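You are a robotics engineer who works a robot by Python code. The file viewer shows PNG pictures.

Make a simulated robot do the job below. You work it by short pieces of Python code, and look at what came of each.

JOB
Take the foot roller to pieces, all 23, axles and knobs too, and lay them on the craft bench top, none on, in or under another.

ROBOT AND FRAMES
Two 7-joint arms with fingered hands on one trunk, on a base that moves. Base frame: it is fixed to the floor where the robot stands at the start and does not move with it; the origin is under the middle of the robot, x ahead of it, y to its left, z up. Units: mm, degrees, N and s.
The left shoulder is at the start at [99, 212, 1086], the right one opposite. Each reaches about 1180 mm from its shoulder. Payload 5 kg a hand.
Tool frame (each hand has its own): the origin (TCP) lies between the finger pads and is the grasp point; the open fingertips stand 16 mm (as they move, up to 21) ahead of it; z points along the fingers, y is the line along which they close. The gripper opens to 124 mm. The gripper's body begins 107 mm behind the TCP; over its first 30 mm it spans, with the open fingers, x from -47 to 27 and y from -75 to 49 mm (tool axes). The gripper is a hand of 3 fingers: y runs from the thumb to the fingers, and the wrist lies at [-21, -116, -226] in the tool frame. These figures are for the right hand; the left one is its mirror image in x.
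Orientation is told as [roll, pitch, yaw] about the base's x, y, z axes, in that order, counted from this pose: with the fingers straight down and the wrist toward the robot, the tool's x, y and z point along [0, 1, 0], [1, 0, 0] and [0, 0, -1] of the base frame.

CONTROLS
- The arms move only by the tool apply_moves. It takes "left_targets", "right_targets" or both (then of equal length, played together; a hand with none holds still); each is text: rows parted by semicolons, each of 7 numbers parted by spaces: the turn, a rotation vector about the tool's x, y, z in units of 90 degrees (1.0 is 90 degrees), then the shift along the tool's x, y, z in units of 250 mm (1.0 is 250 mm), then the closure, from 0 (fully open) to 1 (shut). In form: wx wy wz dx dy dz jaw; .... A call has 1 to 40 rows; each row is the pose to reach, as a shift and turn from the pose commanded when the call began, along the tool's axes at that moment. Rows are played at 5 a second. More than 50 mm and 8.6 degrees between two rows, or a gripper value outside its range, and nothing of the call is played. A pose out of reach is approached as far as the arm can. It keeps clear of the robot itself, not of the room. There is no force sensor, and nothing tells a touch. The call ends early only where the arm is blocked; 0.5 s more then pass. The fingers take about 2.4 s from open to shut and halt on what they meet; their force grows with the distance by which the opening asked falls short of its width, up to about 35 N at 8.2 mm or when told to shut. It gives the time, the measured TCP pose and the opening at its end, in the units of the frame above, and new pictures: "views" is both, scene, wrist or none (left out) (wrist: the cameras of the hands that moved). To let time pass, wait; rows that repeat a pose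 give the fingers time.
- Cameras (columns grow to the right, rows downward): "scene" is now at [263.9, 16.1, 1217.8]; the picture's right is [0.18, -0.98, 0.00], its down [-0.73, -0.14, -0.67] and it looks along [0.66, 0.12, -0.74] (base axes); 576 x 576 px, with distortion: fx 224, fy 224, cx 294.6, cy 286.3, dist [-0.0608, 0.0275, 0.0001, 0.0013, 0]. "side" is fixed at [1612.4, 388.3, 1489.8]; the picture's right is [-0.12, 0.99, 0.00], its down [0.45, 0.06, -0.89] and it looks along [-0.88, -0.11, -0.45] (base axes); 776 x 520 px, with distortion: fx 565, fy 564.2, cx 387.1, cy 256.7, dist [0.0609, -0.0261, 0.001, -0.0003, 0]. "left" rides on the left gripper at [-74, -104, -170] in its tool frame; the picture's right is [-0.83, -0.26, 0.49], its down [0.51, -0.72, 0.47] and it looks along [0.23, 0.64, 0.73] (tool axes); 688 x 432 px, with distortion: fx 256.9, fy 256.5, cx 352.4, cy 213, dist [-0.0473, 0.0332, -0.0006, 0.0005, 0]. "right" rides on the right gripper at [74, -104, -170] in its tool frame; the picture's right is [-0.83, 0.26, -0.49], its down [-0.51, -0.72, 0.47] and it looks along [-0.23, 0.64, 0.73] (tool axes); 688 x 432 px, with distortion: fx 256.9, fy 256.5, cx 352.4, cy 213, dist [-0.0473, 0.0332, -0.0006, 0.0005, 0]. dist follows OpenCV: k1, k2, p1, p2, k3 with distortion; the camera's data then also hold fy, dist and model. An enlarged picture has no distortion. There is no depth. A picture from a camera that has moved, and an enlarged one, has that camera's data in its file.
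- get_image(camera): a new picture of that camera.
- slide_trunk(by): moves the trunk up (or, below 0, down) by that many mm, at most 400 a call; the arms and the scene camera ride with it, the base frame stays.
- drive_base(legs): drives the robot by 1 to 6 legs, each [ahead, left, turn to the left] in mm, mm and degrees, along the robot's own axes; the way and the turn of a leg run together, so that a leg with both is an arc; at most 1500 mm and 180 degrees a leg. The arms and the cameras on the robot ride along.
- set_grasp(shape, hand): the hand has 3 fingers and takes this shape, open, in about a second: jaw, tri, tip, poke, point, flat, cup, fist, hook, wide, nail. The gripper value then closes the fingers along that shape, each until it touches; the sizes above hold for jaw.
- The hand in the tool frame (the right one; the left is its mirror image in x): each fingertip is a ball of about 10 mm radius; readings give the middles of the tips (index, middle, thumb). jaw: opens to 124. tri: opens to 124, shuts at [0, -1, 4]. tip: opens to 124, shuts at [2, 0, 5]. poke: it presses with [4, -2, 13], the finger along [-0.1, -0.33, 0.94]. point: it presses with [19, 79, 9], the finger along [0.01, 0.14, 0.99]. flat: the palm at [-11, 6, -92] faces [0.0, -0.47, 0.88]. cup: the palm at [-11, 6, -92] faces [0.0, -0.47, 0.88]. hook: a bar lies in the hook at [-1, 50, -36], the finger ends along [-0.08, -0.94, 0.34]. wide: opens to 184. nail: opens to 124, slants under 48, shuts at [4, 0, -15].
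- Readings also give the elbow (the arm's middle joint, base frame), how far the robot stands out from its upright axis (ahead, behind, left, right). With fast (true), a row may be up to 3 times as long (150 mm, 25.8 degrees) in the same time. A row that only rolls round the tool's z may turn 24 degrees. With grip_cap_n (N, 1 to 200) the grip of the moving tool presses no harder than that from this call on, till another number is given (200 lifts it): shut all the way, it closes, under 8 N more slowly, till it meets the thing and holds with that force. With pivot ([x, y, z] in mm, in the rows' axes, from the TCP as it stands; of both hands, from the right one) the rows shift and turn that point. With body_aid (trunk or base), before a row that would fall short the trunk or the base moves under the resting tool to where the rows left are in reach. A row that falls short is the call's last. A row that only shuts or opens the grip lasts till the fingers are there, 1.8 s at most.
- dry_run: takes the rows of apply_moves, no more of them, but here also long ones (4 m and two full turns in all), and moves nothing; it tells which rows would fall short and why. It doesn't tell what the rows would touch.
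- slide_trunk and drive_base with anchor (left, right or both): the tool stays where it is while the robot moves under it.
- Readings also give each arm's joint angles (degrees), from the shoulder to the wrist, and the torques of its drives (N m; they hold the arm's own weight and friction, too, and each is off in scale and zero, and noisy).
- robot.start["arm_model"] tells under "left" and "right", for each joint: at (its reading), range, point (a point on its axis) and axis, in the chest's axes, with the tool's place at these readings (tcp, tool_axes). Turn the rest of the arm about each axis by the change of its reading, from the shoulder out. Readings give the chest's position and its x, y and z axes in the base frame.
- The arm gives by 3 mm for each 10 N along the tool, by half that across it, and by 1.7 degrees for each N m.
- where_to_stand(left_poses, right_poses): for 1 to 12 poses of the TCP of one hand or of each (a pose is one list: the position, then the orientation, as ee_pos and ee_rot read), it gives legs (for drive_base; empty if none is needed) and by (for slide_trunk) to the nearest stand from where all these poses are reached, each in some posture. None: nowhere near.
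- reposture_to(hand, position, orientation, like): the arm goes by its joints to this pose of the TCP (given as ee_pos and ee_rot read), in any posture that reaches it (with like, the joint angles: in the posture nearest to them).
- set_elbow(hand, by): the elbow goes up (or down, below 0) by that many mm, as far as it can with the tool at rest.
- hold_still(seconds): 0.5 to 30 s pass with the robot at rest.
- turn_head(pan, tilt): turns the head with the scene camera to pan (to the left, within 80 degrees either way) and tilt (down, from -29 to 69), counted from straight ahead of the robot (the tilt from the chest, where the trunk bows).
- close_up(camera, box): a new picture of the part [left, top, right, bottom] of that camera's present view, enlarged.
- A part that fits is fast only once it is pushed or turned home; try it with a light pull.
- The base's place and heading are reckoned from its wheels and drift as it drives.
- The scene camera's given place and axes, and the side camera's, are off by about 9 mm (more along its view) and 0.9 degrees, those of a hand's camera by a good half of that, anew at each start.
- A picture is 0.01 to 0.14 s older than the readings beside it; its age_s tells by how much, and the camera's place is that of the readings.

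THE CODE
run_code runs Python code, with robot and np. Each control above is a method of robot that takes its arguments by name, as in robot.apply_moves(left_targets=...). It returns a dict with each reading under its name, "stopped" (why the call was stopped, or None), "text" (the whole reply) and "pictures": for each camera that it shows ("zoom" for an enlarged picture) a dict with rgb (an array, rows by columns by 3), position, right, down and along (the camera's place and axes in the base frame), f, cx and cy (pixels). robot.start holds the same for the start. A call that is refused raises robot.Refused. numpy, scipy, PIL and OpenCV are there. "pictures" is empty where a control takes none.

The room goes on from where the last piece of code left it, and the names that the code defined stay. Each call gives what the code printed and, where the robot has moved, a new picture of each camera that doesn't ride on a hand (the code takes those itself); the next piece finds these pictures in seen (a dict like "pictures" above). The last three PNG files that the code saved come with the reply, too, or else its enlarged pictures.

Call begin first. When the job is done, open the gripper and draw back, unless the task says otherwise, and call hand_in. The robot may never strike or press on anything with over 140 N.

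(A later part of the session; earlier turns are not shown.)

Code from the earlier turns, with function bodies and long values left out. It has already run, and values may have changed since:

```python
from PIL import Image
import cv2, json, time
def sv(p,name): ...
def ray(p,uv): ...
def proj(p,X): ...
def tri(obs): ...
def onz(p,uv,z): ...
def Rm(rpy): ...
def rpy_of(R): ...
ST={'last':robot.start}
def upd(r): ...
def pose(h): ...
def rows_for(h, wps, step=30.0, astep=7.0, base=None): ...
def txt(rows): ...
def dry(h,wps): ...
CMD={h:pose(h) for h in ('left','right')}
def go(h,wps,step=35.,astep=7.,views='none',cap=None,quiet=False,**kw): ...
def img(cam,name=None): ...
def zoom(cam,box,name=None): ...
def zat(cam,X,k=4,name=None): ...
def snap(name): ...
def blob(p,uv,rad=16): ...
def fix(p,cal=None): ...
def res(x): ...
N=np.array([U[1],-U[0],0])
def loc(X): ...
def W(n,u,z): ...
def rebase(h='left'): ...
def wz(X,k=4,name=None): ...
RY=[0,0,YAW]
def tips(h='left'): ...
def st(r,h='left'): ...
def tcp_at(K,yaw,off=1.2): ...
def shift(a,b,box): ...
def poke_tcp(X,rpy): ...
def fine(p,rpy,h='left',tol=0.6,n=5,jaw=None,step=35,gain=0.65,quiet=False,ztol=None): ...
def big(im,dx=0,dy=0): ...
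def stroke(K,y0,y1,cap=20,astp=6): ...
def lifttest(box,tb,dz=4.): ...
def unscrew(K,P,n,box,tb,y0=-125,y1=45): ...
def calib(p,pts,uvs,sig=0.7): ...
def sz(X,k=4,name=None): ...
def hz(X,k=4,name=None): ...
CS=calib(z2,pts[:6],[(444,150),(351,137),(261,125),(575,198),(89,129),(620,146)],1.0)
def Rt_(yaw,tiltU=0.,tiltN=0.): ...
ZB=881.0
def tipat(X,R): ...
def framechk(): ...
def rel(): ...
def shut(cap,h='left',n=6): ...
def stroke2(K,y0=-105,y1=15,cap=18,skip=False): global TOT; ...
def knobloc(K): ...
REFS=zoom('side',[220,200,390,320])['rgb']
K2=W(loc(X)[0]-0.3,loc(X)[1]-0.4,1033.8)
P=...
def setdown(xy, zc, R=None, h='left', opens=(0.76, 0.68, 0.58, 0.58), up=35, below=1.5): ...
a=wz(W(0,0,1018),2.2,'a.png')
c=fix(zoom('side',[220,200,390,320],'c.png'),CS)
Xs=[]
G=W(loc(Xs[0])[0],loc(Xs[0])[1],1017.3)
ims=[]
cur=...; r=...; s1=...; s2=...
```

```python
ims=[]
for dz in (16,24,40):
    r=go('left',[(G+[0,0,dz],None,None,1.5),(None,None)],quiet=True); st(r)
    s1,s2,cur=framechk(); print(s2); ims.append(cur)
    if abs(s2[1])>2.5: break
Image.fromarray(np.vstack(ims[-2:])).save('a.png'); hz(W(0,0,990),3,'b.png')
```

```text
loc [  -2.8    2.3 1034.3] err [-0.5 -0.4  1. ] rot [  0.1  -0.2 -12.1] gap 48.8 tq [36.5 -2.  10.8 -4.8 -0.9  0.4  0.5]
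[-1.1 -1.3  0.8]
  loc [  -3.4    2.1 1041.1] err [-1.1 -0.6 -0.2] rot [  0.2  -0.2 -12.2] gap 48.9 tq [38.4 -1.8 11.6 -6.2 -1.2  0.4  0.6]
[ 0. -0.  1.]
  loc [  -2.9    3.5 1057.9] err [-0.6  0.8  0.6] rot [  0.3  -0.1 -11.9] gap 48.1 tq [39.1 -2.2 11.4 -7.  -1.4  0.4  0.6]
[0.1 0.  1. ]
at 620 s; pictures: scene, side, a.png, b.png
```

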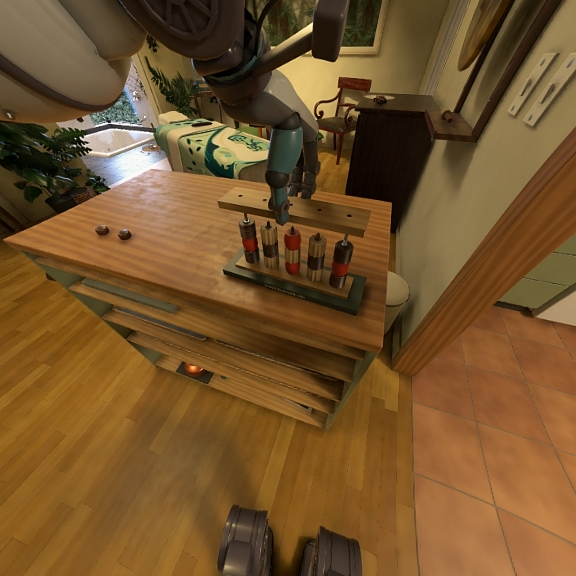

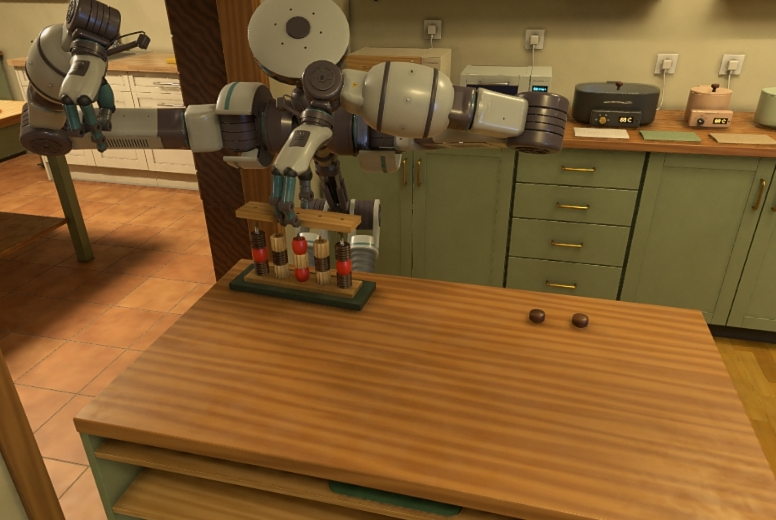

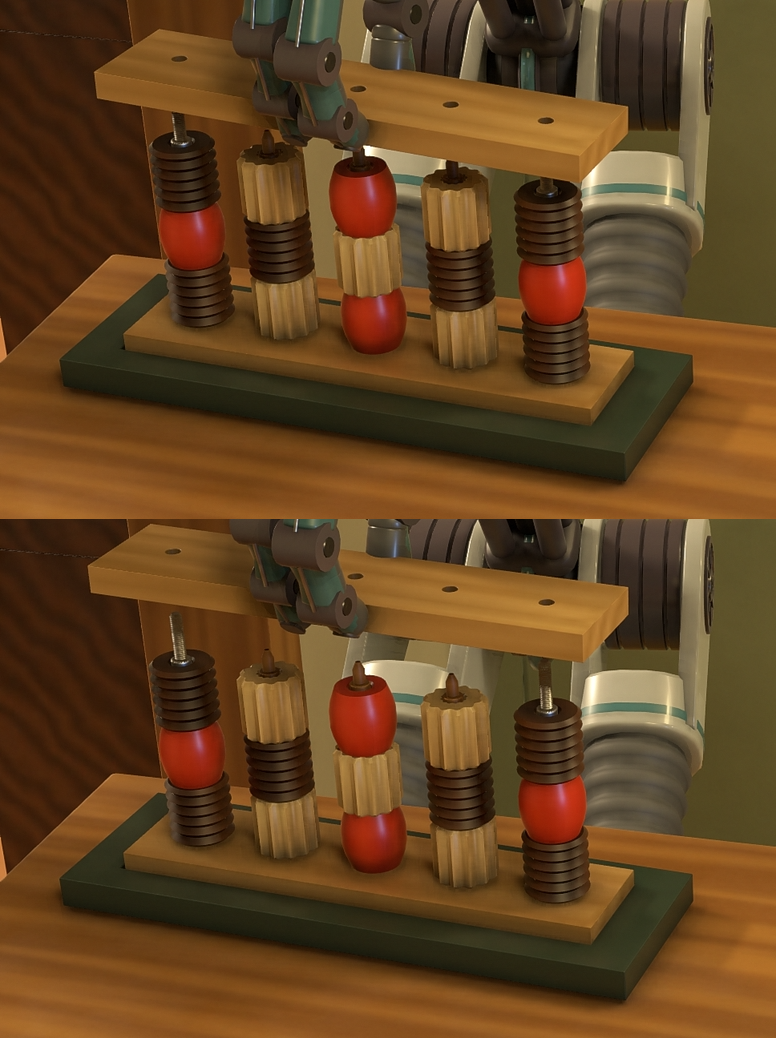

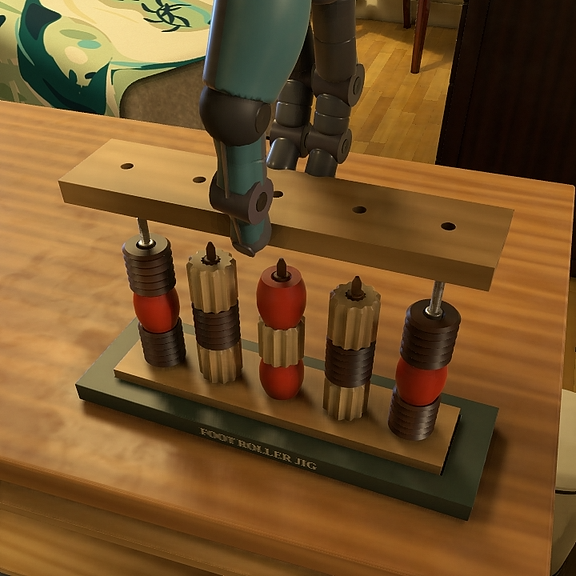

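```python
print(dry('left',[(G+[0,0,80],RY),([800,350,1080],[0,0,-7]),([965,400,960],None),([965,400,895],None)]))
r=go('left',[(G+[0,0,75],None,None,10),([800,350,1070],[0,0,-7],None,25),([965,400,935],None,None,25),(None,None)]); print(r['left_elbow'],r['chest position'])
sz([965,400,915],3.5,'a.png'); wz([965,400,915],1.6,'b.png')
```

```text
every row is in reach
left fingertips at the last pose, as now bent (base frame): [[998.0, 381.0, 889.0], [1001.0, 407.0, 889.0], [931.0, 401.0, 890.0]]
t626 left pos [965.8 399.5 938.4] err [ 0.8 -0.5  3.4] rot [ 0.2 -0.3 -7.3] gap 48.3
[427.6, 555.3, 1110.0] [79.0, 0.9, 1117.0]
at 626 s; pictures: scene, side, a.png, b.png
```

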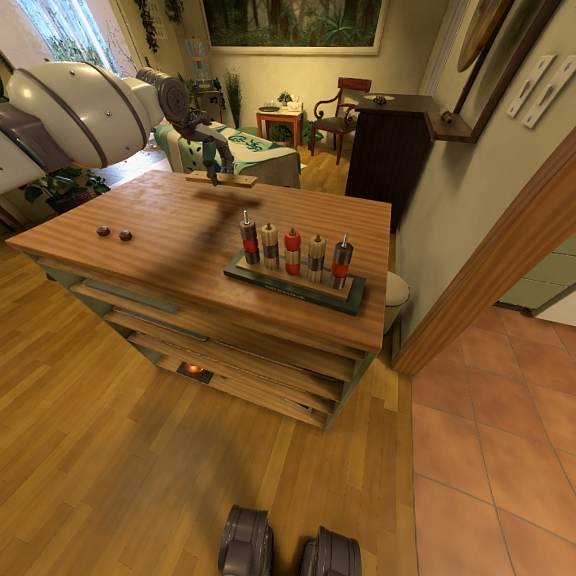

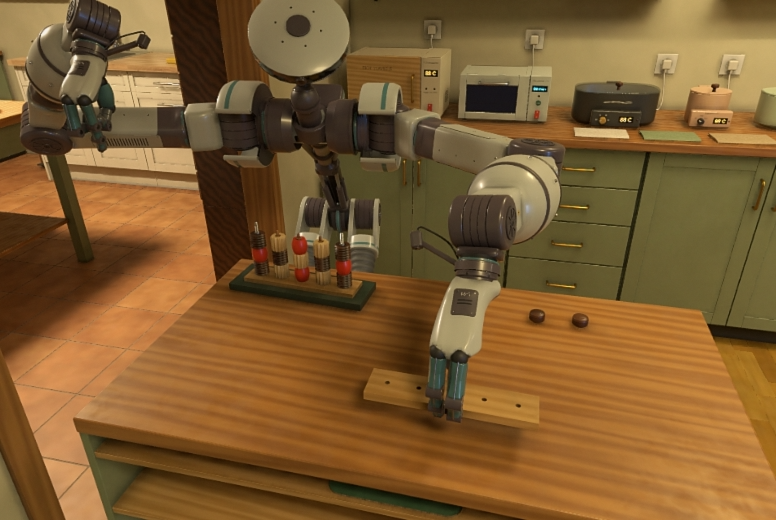

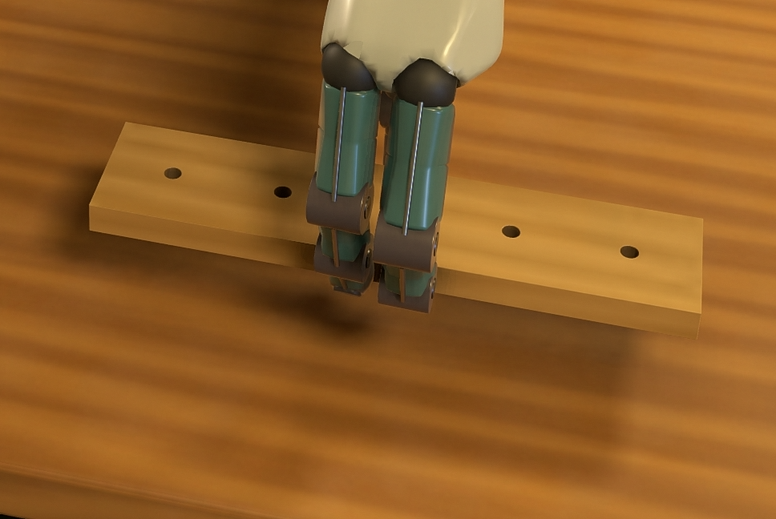

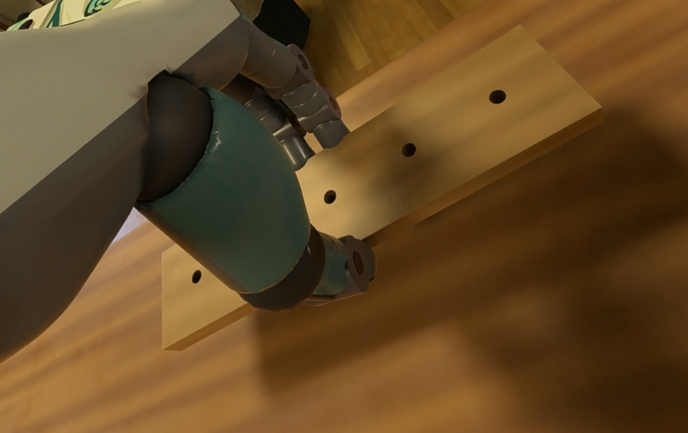

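```python
setdown((965,400),897,opens=(0.52,0.45,0.35,0.3),up=45)
sz([965,400,890],3.5,'a.png')
go('left',[([800,350,1080],None,0.57),(W(20,60,1090),RY)],quiet=True)
a=wz(W(0,-20,1000),3,'b.png'); c=fix(zoom('side',[240,210,360,300],'c.png'),CS)
```

```text
setdown (965, 400) [(np.float64(900.0), np.float64(900.9)), (np.float64(898.5), np.float64(900.7)), (np.float64(897.0), np.float64(898.2)), (np.float64(895.5), np.float64(897.8))] gap 48.4
at 638 s; pictures: scene, side, a.png, b.png, c.png
```

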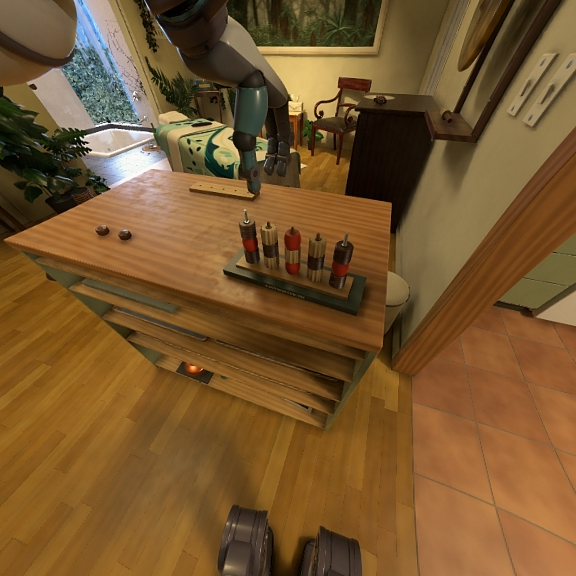

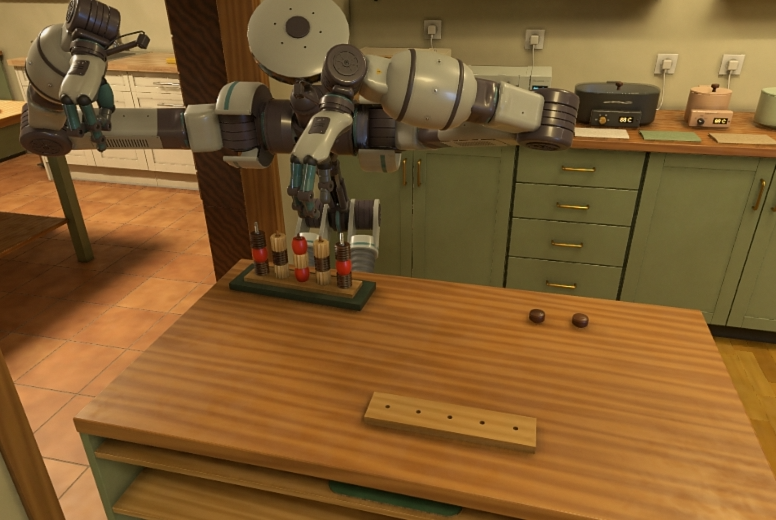

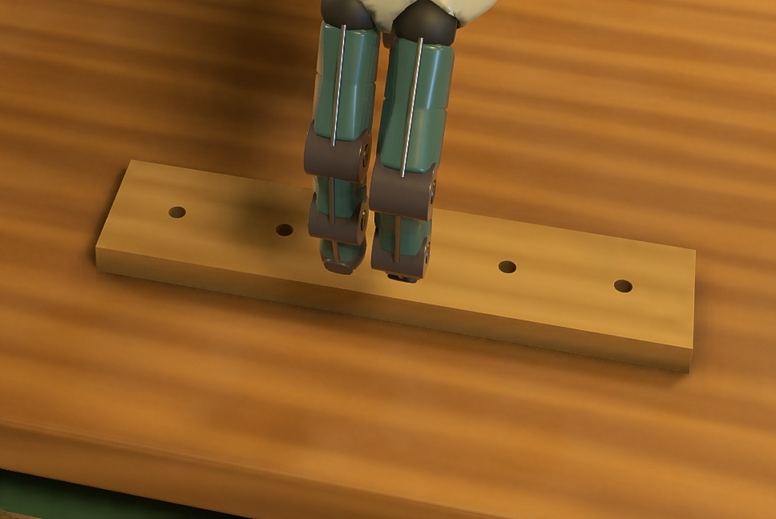

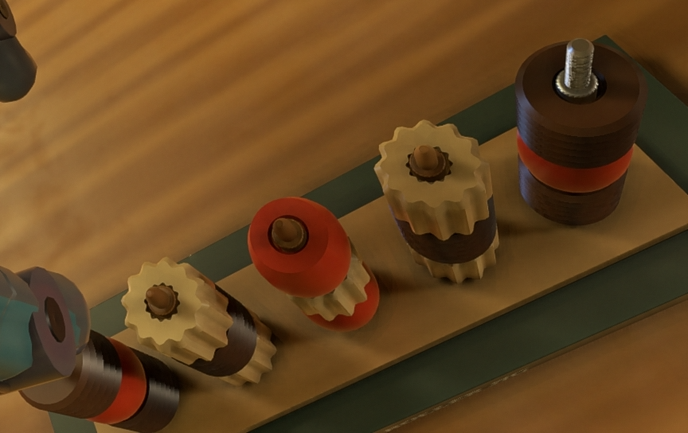

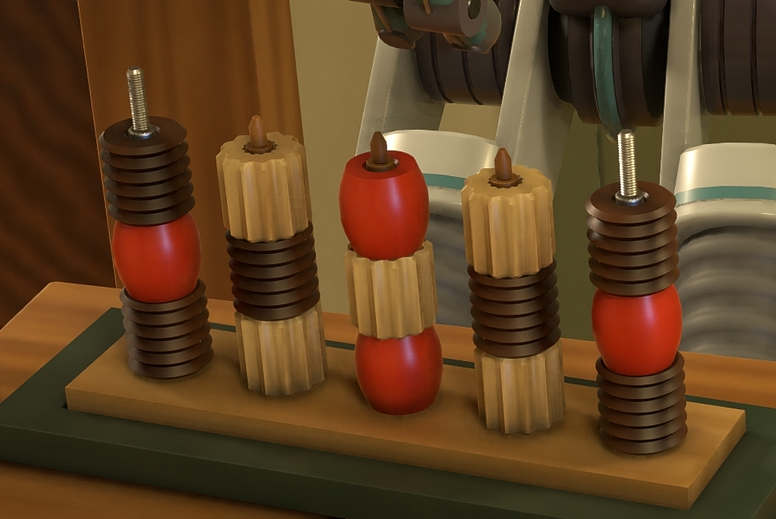

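```python
for n,o in [(5,[(a,(580,45)),(c,(135,71))]),(4,[(a,(424,152)),(c,(256,117))]),(3,[(a,(283,226)),(c,(378,133))]),(2,[(a,(156,294)),(c,(503,149))]),
            ('r5',[(a,(577,84)),(c,(142,133))]),('r4',[(a,(429,166)),(c,(259,149))]),('r3',[(a,(288,235)),(c,(380,165))]),('r2',[(a,(163,302)),(c,(505,180))])]:
    X,e=tri(o); print(n,loc(X),e)
o,d=ray(c,(627,133)); t=((W(-2,0,0)-o)@N)/(d@N); print(1,loc(o+t*d))
o,d=ray(c,(629,197)); t=((W(-2,0,0)-o)@N)/(d@N); print('r1',loc(o+t*d))
```

```text
5 [  -0.3  -93.5 1026.7] [0.0, 0.0]
4 [  -1.9  -45.8 1014.2] [0.7, 0.7]
3 [  -2.5    2.1 1014.4] [0.4, 0.4]
2 [  -3.4   49.6 1014.4] [0.2, 0.2]
r5 [  -0.7  -93.6 1001.9] [0.2, 0.2]
r4 [  -2.   -46.  1001.5] [0.7, 0.7]
r3 [  -1.5    2.6 1002.4] [0.6, 0.6]
r2 [  -2.6   50.7 1002.9] [0.5, 0.5]
1 [  -2.    98.1 1027.9]
r1 [  -2.    97.8 1003.4]
at 638 s; pictures: none, as the robot has not moved
```

```python
COL={1:(-2.3,98),2:(-2.6,50.4),3:(-1.8,2.5),4:(-1.9,-46),5:(-0.8,-93.7)}
TIPZ={1:1028,2:1015,3:1015,4:1015,5:1028}
ZC={3:986.6,2:954.8,1:923.0}
SLOTS=[(865,350+65*i) for i in range(7)]+[(770,360+65*i) for i in range(7)]+[(672,485)]
USED=[]
def lowchk():
    cur=zoom('side',[220,200,390,320])['rgb']
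    return shift(REFS,cur,(110,320,160,360)), shift(REFS,cur,(575,385,615,430)), cur
def pick(col,lev,dz=0.,cap=9,R=None):
    n,u=COL[col]; R=Rm(RY) if R is None else R
    G=W(n,u,ZC[lev]+4.3+dz)-R[:,1]*1.2
    top=np.array([G[0],G[1],1062.])
    go('left',[(top,R,0.6),(None,None)],quiet=True)
    fine(top,R,n=1,tol=1.2,quiet=True)
    go('left',[(G+[0,0,8],None,None,15),(G,None,None,4),(None,None)],quiet=True)
    fine(G,R,n=3,tol=1.0)
    r=shut(cap); print('grip gap',r['left_finger_gap'],'tips',tips().ravel())
    assert 16<r['left_finger_gap']<28
    return G
def lift(col,lev,G,clear=10):
    need=TIPZ[col]+clear-(ZC[lev]-16)
    r=go('left',[(G+[0,0,8],None,None,2),(None,None)],quiet=True)
    s1,s2,c0=lowchk(); print('after 8:',s1,s2)
    assert abs(s1[1])<3 and abs(s2[1])<3
    r=go('left',[(G+[0,0,need],None,None,4),(None,None)],quiet=True); st(r)
    s1,s2,cur=lowchk(); print('after lift:',s1,s2)
    assert r['left_finger_gap']>15 and abs(s1[1])<3 and abs(s2[1])<3
    return cur
def place(dz=0.):
    xy=SLOTS[len(USED)]
    p=CMD['left'][0]; zt=max(p[2],1062)
    go('left',[([p[0],p[1],zt],None),([max(p[0]+40,650),300,zt],[0,0,-7]),([xy[0],xy[1],975],None)],quiet=True,step=35)
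    setdown(xy,ZB+16+4.3+dz,opens=(0.76,0.7,0.63,0.63),up=50)
    USED.append(xy)
    go('left',[([xy[0],xy[1],990],None),([700,300,1062],RY)],quiet=True,step=45)
REFS=zoom('side',[220,200,390,320])['rgb']
G=pick(1,3); hz(G,6,'a.png')
cur=lift(1,3,G); Image.fromarray(cur).save('b.png'); hz(CMD['left'][0]-[0,0,25],5,'c.png')
```

```text
fine t642 left loc [ -3.2  99.  990.7] err [ 0.6  0.9 -0.2] ang 0.2 n 1 gap 48.0
grip gap 24.1 tips [ 17.9  86.3 986.5  17.7 110.9 986.2 -25.5  99.1 987.5]
after 8: [0. 0. 1.] [-0.  0.  1.]
  loc [  -2.6   99.3 1057.8] err [ 0.9  1.3 -0.5] rot [ -0.1  -0.2 -11.9] gap 23.7 tq [34.1 -1.7 11.2 -4.7 -1.   0.5  0.5]
after lift: [0. 0. 1.] [0. 0. 1.]
at 650 s; pictures: scene, side, a.png, b.png, c.png
```

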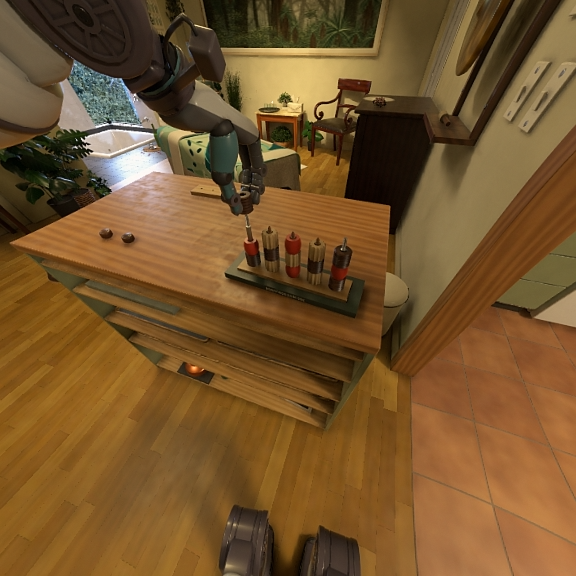

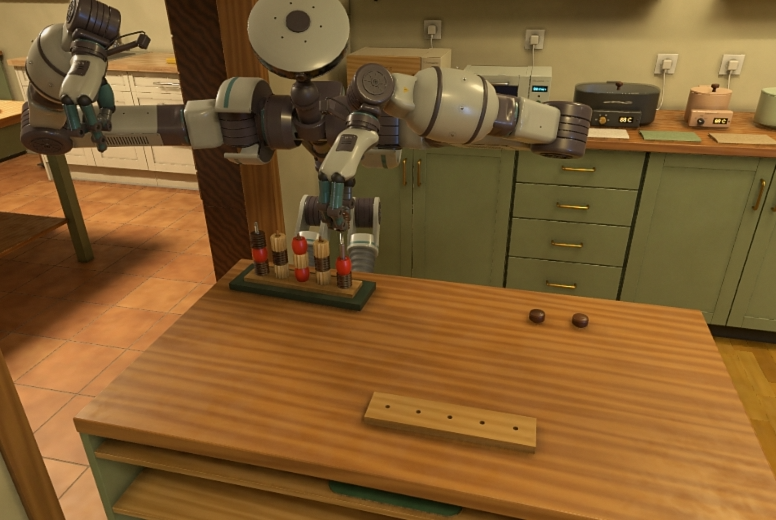

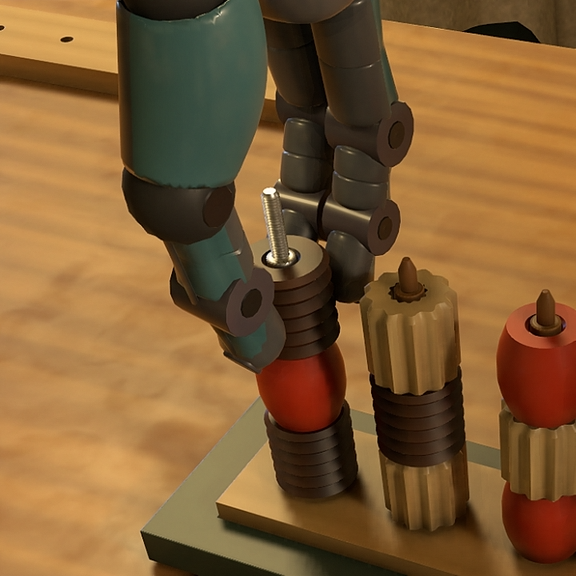

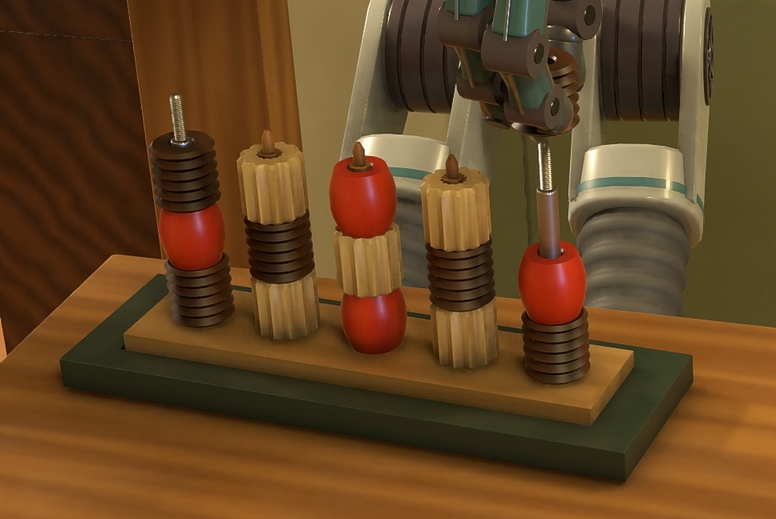

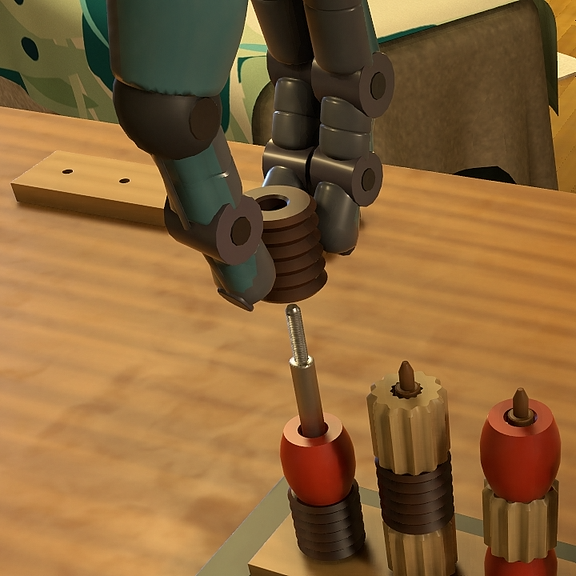

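```python
t0=time.time()
place(); sz([865,350,897],8,'a.png')
G=pick(2,3); cur=lift(2,3,G); Image.fromarray(cur).save('b.png'); hz(CMD['left'][0]-[0,0,25],5,'c.png'); print(time.time()-t0, ST['last']['chest position'])
```

```text
setdown (865, 350) [(np.float64(904.3), np.float64(905.7)), (np.float64(902.8), np.float64(903.6)), (np.float64(901.3), np.float64(902.1)), (np.float64(899.8), np.float64(901.2))] gap 23.5
fine t668 left loc [ -3.7  50.1 990.1] err [ 0.  -0.3 -0.8] ang 0.3 n 1 gap 49.6
grip gap 22.7 tips [ 16.1  36.2 985.2  18.6  62.  985.5 -25.8  50.5 986.8]
after 8: [0. 0. 1.] [0. 0. 1.]
  loc [  -3.4   49.5 1045.4] err [ 0.4 -0.9  0.1] rot [ -0.1   0.3 -11.9] gap 23.8 tq [37.6 -0.  11.2 -4.  -1.1  0.5  0.5]
after lift: [-0.  0.  1.] [ 0. -0.  1.]
48.89245295524597 [76.4, -1.0, 1131.9]
at 674 s; pictures: scene, side, a.png, b.png, c.png
```

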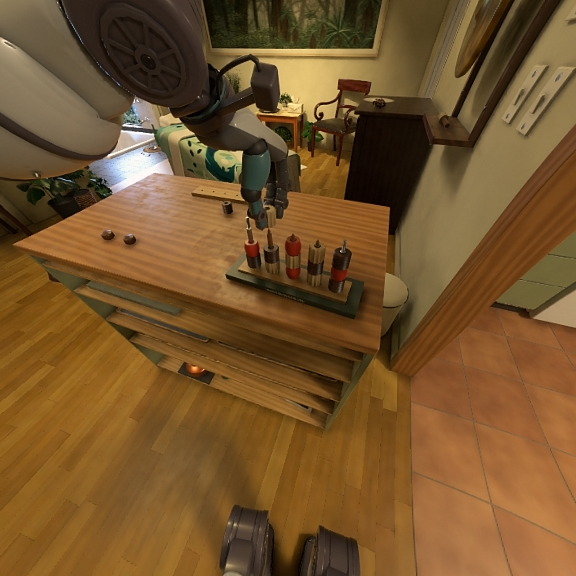

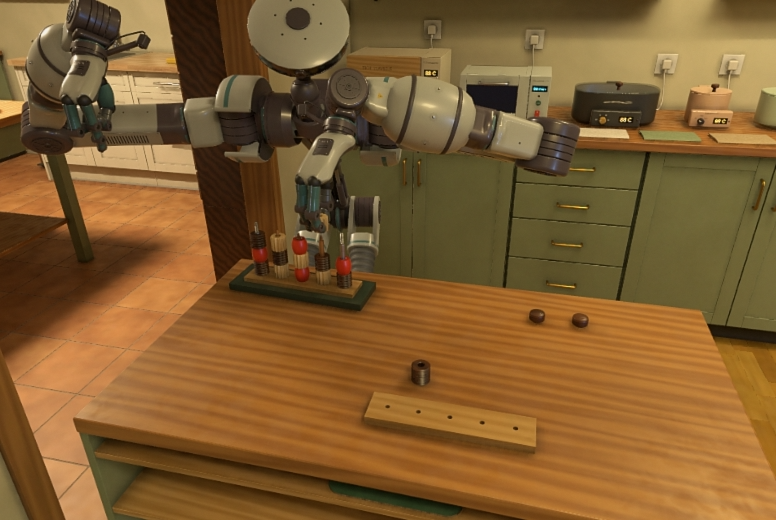

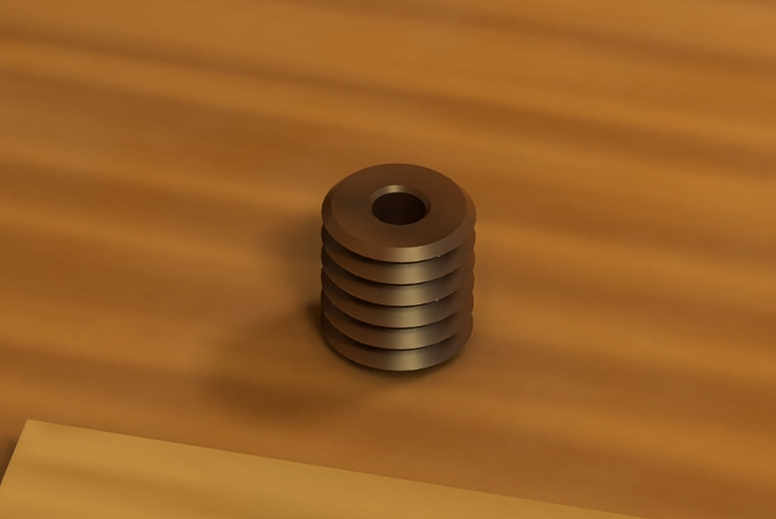

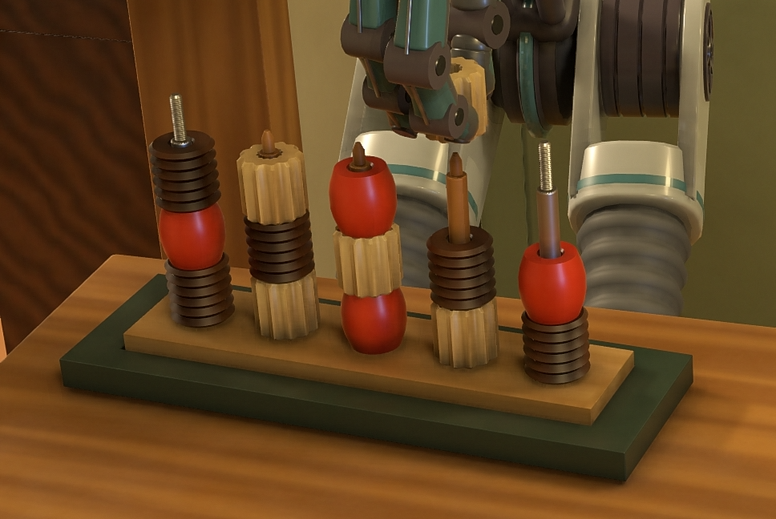

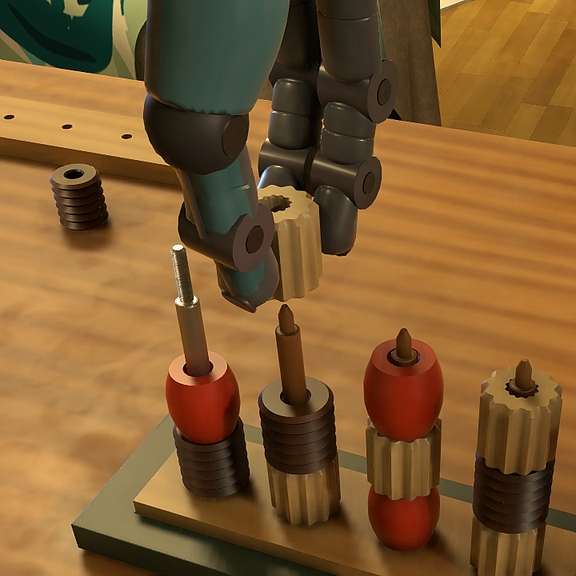

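```python
place()
tiles=[]
for col in (3,4,5):
    G=pick(col,3); cur=lift(col,3,G); tiles.append(hz(CMD['left'][0]-[0,0,25],5)['rgb']); place()
Image.fromarray(np.hstack(tiles)).save('a.png')
zoom('side',[220,200,390,320],'b.png'); sz([820,520,890],2.2,'c.png')
```

```text
setdown (865, 415) [(np.float64(904.3), np.float64(904.4)), (np.float64(902.8), np.float64(902.9)), (np.float64(901.3), np.float64(901.3)), (np.float64(899.8), np.float64(901.3))] gap 23.7
fine t693 left loc [ -4.9   2.3 990.1] err [-1.9  0.2 -0.8] ang 0.4 n 3 gap 50.2
grip gap 25.8 tips [ 19.7 -10.1 985.   19.2  15.5 986.7 -23.4   2.4 987.7]
after 8: [-0.  0.  1.] [-0.  0.  1.]
  loc [  -2.3    1.9 1045.7] err [ 0.7 -0.6  0.4] rot [  0.    0.4 -11.9] gap 25.8 tq [39.5 -0.2 11.1 -3.4 -1.1  0.4  0.6]
after lift: [-0. -0.  1.] [-0.  0.  1.]
setdown (865, 480) [(np.float64(904.3), np.float64(905.0)), (np.float64(902.8), np.float64(902.3)), (np.float64(901.3), np.float64(900.3)), (np.float64(899.8), np.float64(899.8))] gap 22.5
fine t719 left loc [ -3.2 -46.6 990.3] err [-0.2 -0.5 -0.6] ang 0.4 n 0 gap 47.1
grip gap 21.1 tips [ 14.4 -59.5 984.4  18.9 -34.8 986.8 -25.  -45.8 987. ]
after 8: [-0.  0.  1.] [-0.  0.  1.]
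  loc [  -3.9  -45.7 1044.7] err [-0.8  0.3 -0.6] rot [ -0.2   0.3 -12. ] gap 20.9 tq [40.2  0.4 10.8 -4.5 -1.3  0.3  0.5]
after lift: [-0.  0.  1.] [-0.  0.  1.]
setdown (865, 545) [(np.float64(904.3), np.float64(904.6)), (np.float64(902.8), np.float64(902.9)), (np.float64(901.3), np.float64(901.2)), (np.float64(899.8), np.float64(900.7))] gap 21.6
fine t746 left loc [ -2.4 -91.9 991.5] err [-0.   1.9  0.6] ang 0.2 n 3 gap 47.6
grip gap 20.5 tips [  18.1 -105.   986.5   18.1  -78.8  986.9  -25.1  -92.   988.1]
after 8: [-0.  -0.8  1. ] [-0.1 -0.4  0.9]
  loc [  -1.1  -94.  1058.9] err [ 0.9 -0.3  0.6] rot [ -0.2   0.  -11.9] gap 20.6 tq [42.9 -0.  11.3 -4.8 -1.2  0.2  0.6]
after lift: [ 0. -0.  1.] [-0.   0.1  0.9]
setdown (865, 610) [(np.float64(904.3), np.float64(906.1)), (np.float64(902.8), np.float64(902.7)), (np.float64(901.3), np.float64(901.3)), (np.float64(899.8), np.float64(899.9))] gap 21.4
at 769 s; pictures: scene, side, a.png, b.png, c.png
```

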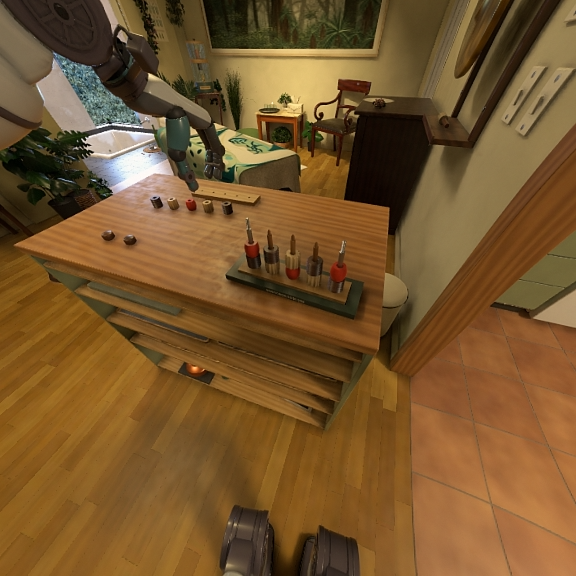

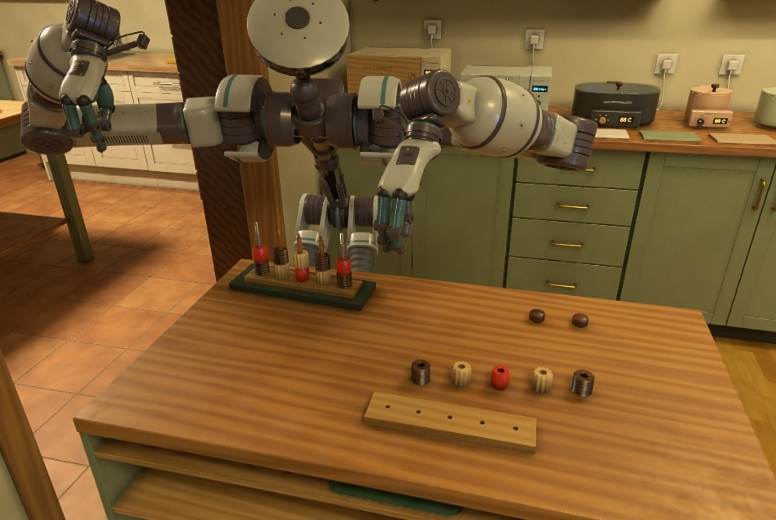

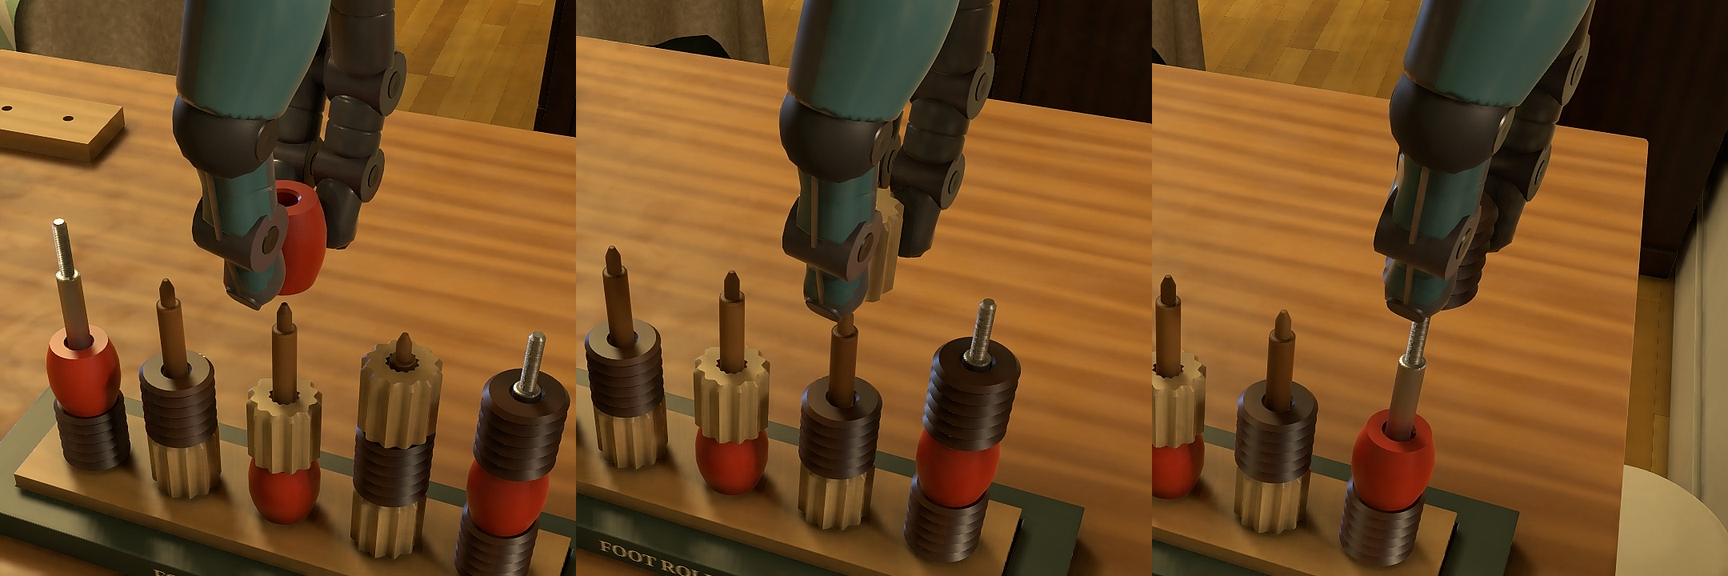

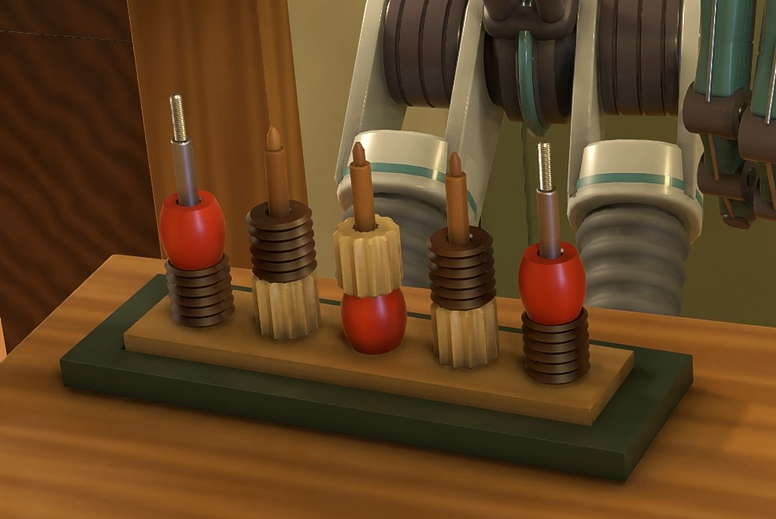

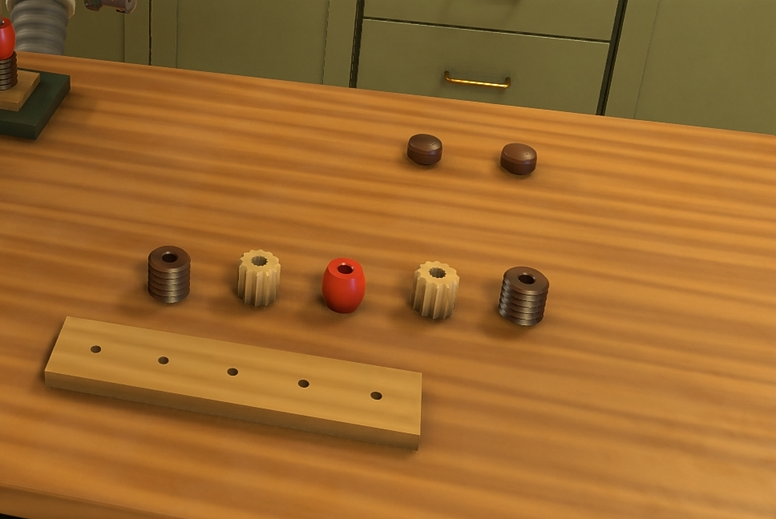

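```python
G=pick(1,2); hz(G+[0,0,40],3.5,'a.png'); sz(G+[0,0,40],5,'b.png'); print(ST['last']['left_elbow'])
cur=lift(1,2,G); hz(CMD['left'][0]-[0,0,25],5,'c.png')
```

```text
fine t775 left loc [ -3.5  97.5 958.2] err [-0.  -0.5 -0.9] ang 0.1 n 3 gap 49.8
grip gap 22.7 tips [ 17.7  84.7 954.2  18.6 109.  953.3 -25.6  97.5 955.9]
[337.4, 624.5, 1115.6]
after 8: [0. 0. 1.] [ 0. -0.  1.]
  loc [  -4.4   99.1 1058.7] err [-0.9  1.1  0.4] rot [  0.1   0.  -11.9] gap 23.6 tq [35.5 -0.3 11.1 -4.1 -0.9  0.5  0.5]
after lift: [-0.  0.  1.] [-0.  0.  1.]
at 784 s; pictures: scene, side, a.png, b.png, c.png
```

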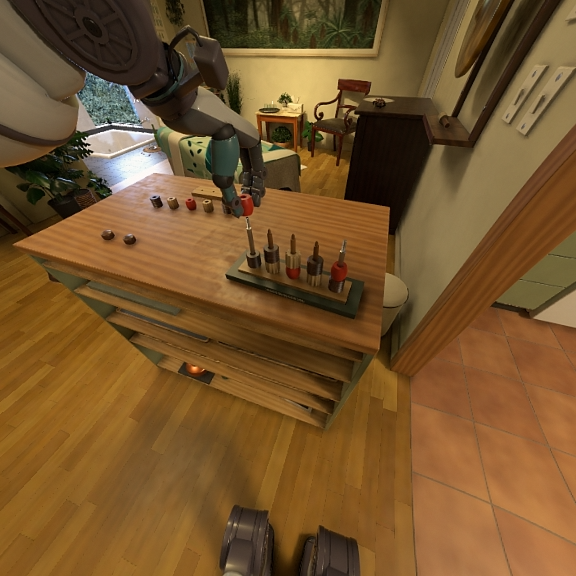

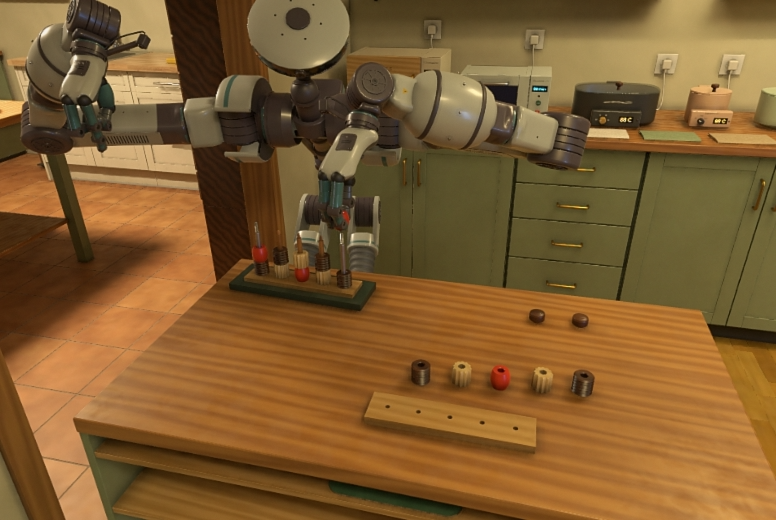

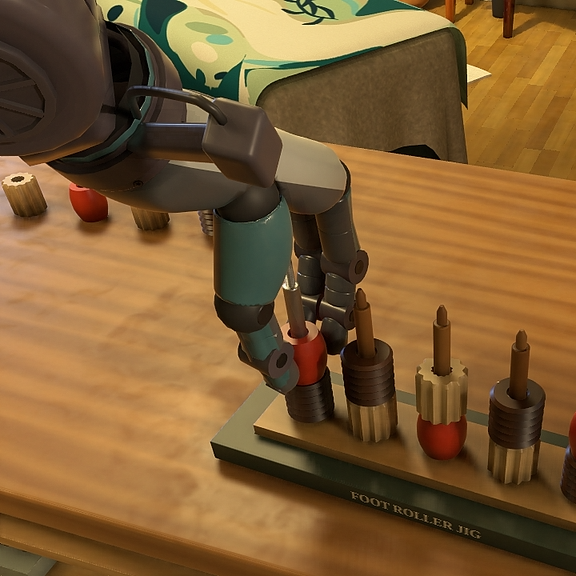

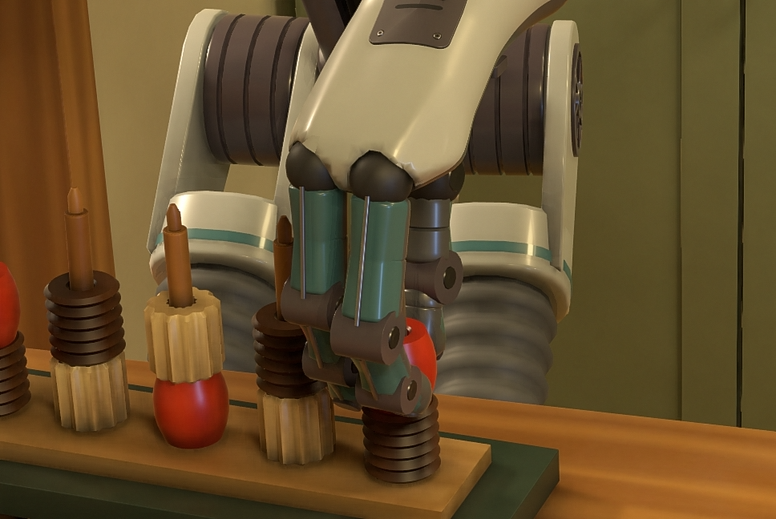

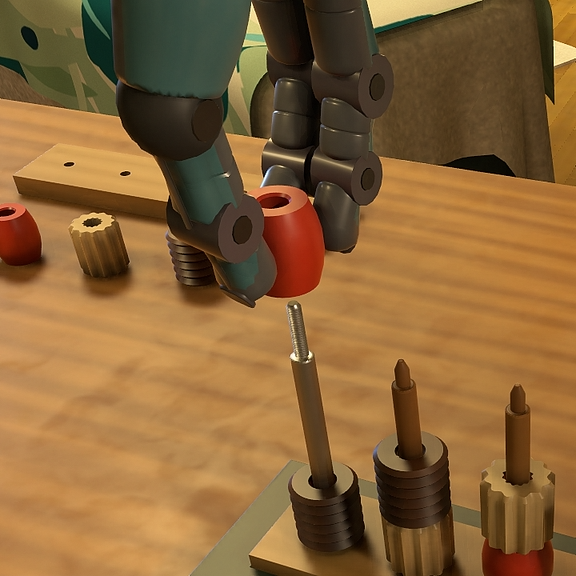

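```python
def setdown(xy,zc,R=None,h='left',opens=(0.76,0.68,0.58,0.58),up=35,below=3.0):
    R=CMD[h][1] if R is None else R
    x,y=xy
    go(h,[([x,y,zc+25],R),([x,y,zc+6],None,None,8),(None,None)],quiet=True)
    e0=pose(h)[0][2]-(zc+6); zs=[]
    for zt in np.arange(zc+1.5,zc-below-0.01,-1.5):
        r=go(h,[([x,y,zt-e0],None,None,1.5),(None,None)],quiet=True)
        zm=pose(h)[0][2]; zs.append((round(float(zt),1),round(float(zm),1)))
        if zm-zt>1.3 and zt<zc+1: break
    print('setdown',xy,zs,'gap',r[h+'_finger_gap'])
    go(h,[(None,None,o) for o in opens],quiet=True)
    go(h,[([x,y,zc+up],None,None,8)],quiet=True)
place()
tiles=[]
for col in (2,3,4,5):
    G=pick(col,2); cur=lift(col,2,G); tiles.append(hz(CMD['left'][0]-[0,0,25],5)['rgb'][100:450,120:470]); place()
Image.fromarray(np.hstack(tiles)).save('a.png')
zoom('side',[220,200,390,320],'b.png'); sz([820,520,890],2.2,'c.png')
```

```text
setdown (865, 675) [(902.8, 903.7), (901.3, 900.2), (899.8, 899.9), (898.3, 899.7)] gap 22.6
fine t806 left loc [ -2.8  50.2 958.4] err [ 0.9 -0.4 -0.7] ang 0.2 n 2 gap 48.8
grip gap 21.2 tips [ 15.   37.  952.6  18.6  61.9 954.2 -25.7  51.  954.4]
after 8: [-0.  0.  1.] [0. 0. 1.]
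  loc [  -3.4   50.5 1046.7] err [0.4 0.1 1.4] rot [  0.2  -0.1 -11.8] gap 20.7 tq [37.8  0.7 11.2 -3.6 -1.   0.4  0.5]
after lift: [-0.  0.  1.] [-0.  0.  1.]
setdown (865, 740) [(902.8, 903.1), (901.3, 901.1), (899.8, 901.7)] gap 21.1
fine t834 left loc [ -2.4   2.6 959.1] err [0.6 0.  0. ] ang 0.2 n 0 gap 46.3
grip gap 25.5 tips [ 20.1  -9.7 954.5  18.4  14.8 954.1 -24.1   2.4 956. ]
after 8: [-0.  -0.8  1. ] [ 0.6 -1.2  1. ]
  loc [  -3.7    3.6 1044.7] err [-0.7  1.1 -0.6] rot [ -0.1   0.  -11.6] gap 25.6 tq [39.   0.5 10.9 -3.  -1.2  0.5  0.6]
after lift: [ 0. -0.  1.] [-0. -0.  1.]
setdown (770, 360) [(902.8, 904.2), (901.3, 904.0)] gap 22.9
fine t861 left loc [ -2.8 -45.5 959.3] err [0.4 0.5 0.2] ang 0.4 n 2 gap 49.9
grip gap 23.2 tips [ 17.3 -57.7 954.2  16.2 -33.3 955.1 -27.  -46.3 955.4]
after 8: [-0. -0.  1.] [-0.1 -0.   1. ]
  loc [  -3.4  -46.4 1044.9] err [-0.3 -0.4 -0.4] rot [  0.    0.  -11.4] gap 22.2 tq [41.   0.4 11.3 -3.4 -1.3  0.3  0.6]
after lift: [-0. -0.  1.] [-0.1 -0.   1. ]
setdown (770, 425) [(902.8, 902.2), (901.3, 899.9), (899.8, 900.6), (898.3, 900.2)] gap 24.2
fine t888 left loc [ -2.5 -93.9 959.5] err [-0.5 -0.1  0.4] ang 0.3 n 1 gap 49.5
grip gap 22.7 tips [  19.4 -105.2  954.1   21.1  -81.5  954.8  -23.6  -93.1  957. ]
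after 8: [ 0.  -0.7  1. ] [-0.1 -0.4  0.9]
  loc [  -2.   -94.2 1058.3] err [-0.  -0.5  0. ] rot [  0.    0.2 -12. ] gap 23.2 tq [42.7 -0.2 11.1 -4.1 -1.2  0.2  0.6]
after lift: [ 0. -0.  1.] [-0.1  0.1  1. ]
setdown (770, 490) [(902.8, 902.1), (901.3, 901.4), (899.8, 901.1)] gap 23.4
at 911 s; pictures: scene, side, a.png, b.png, c.png
```

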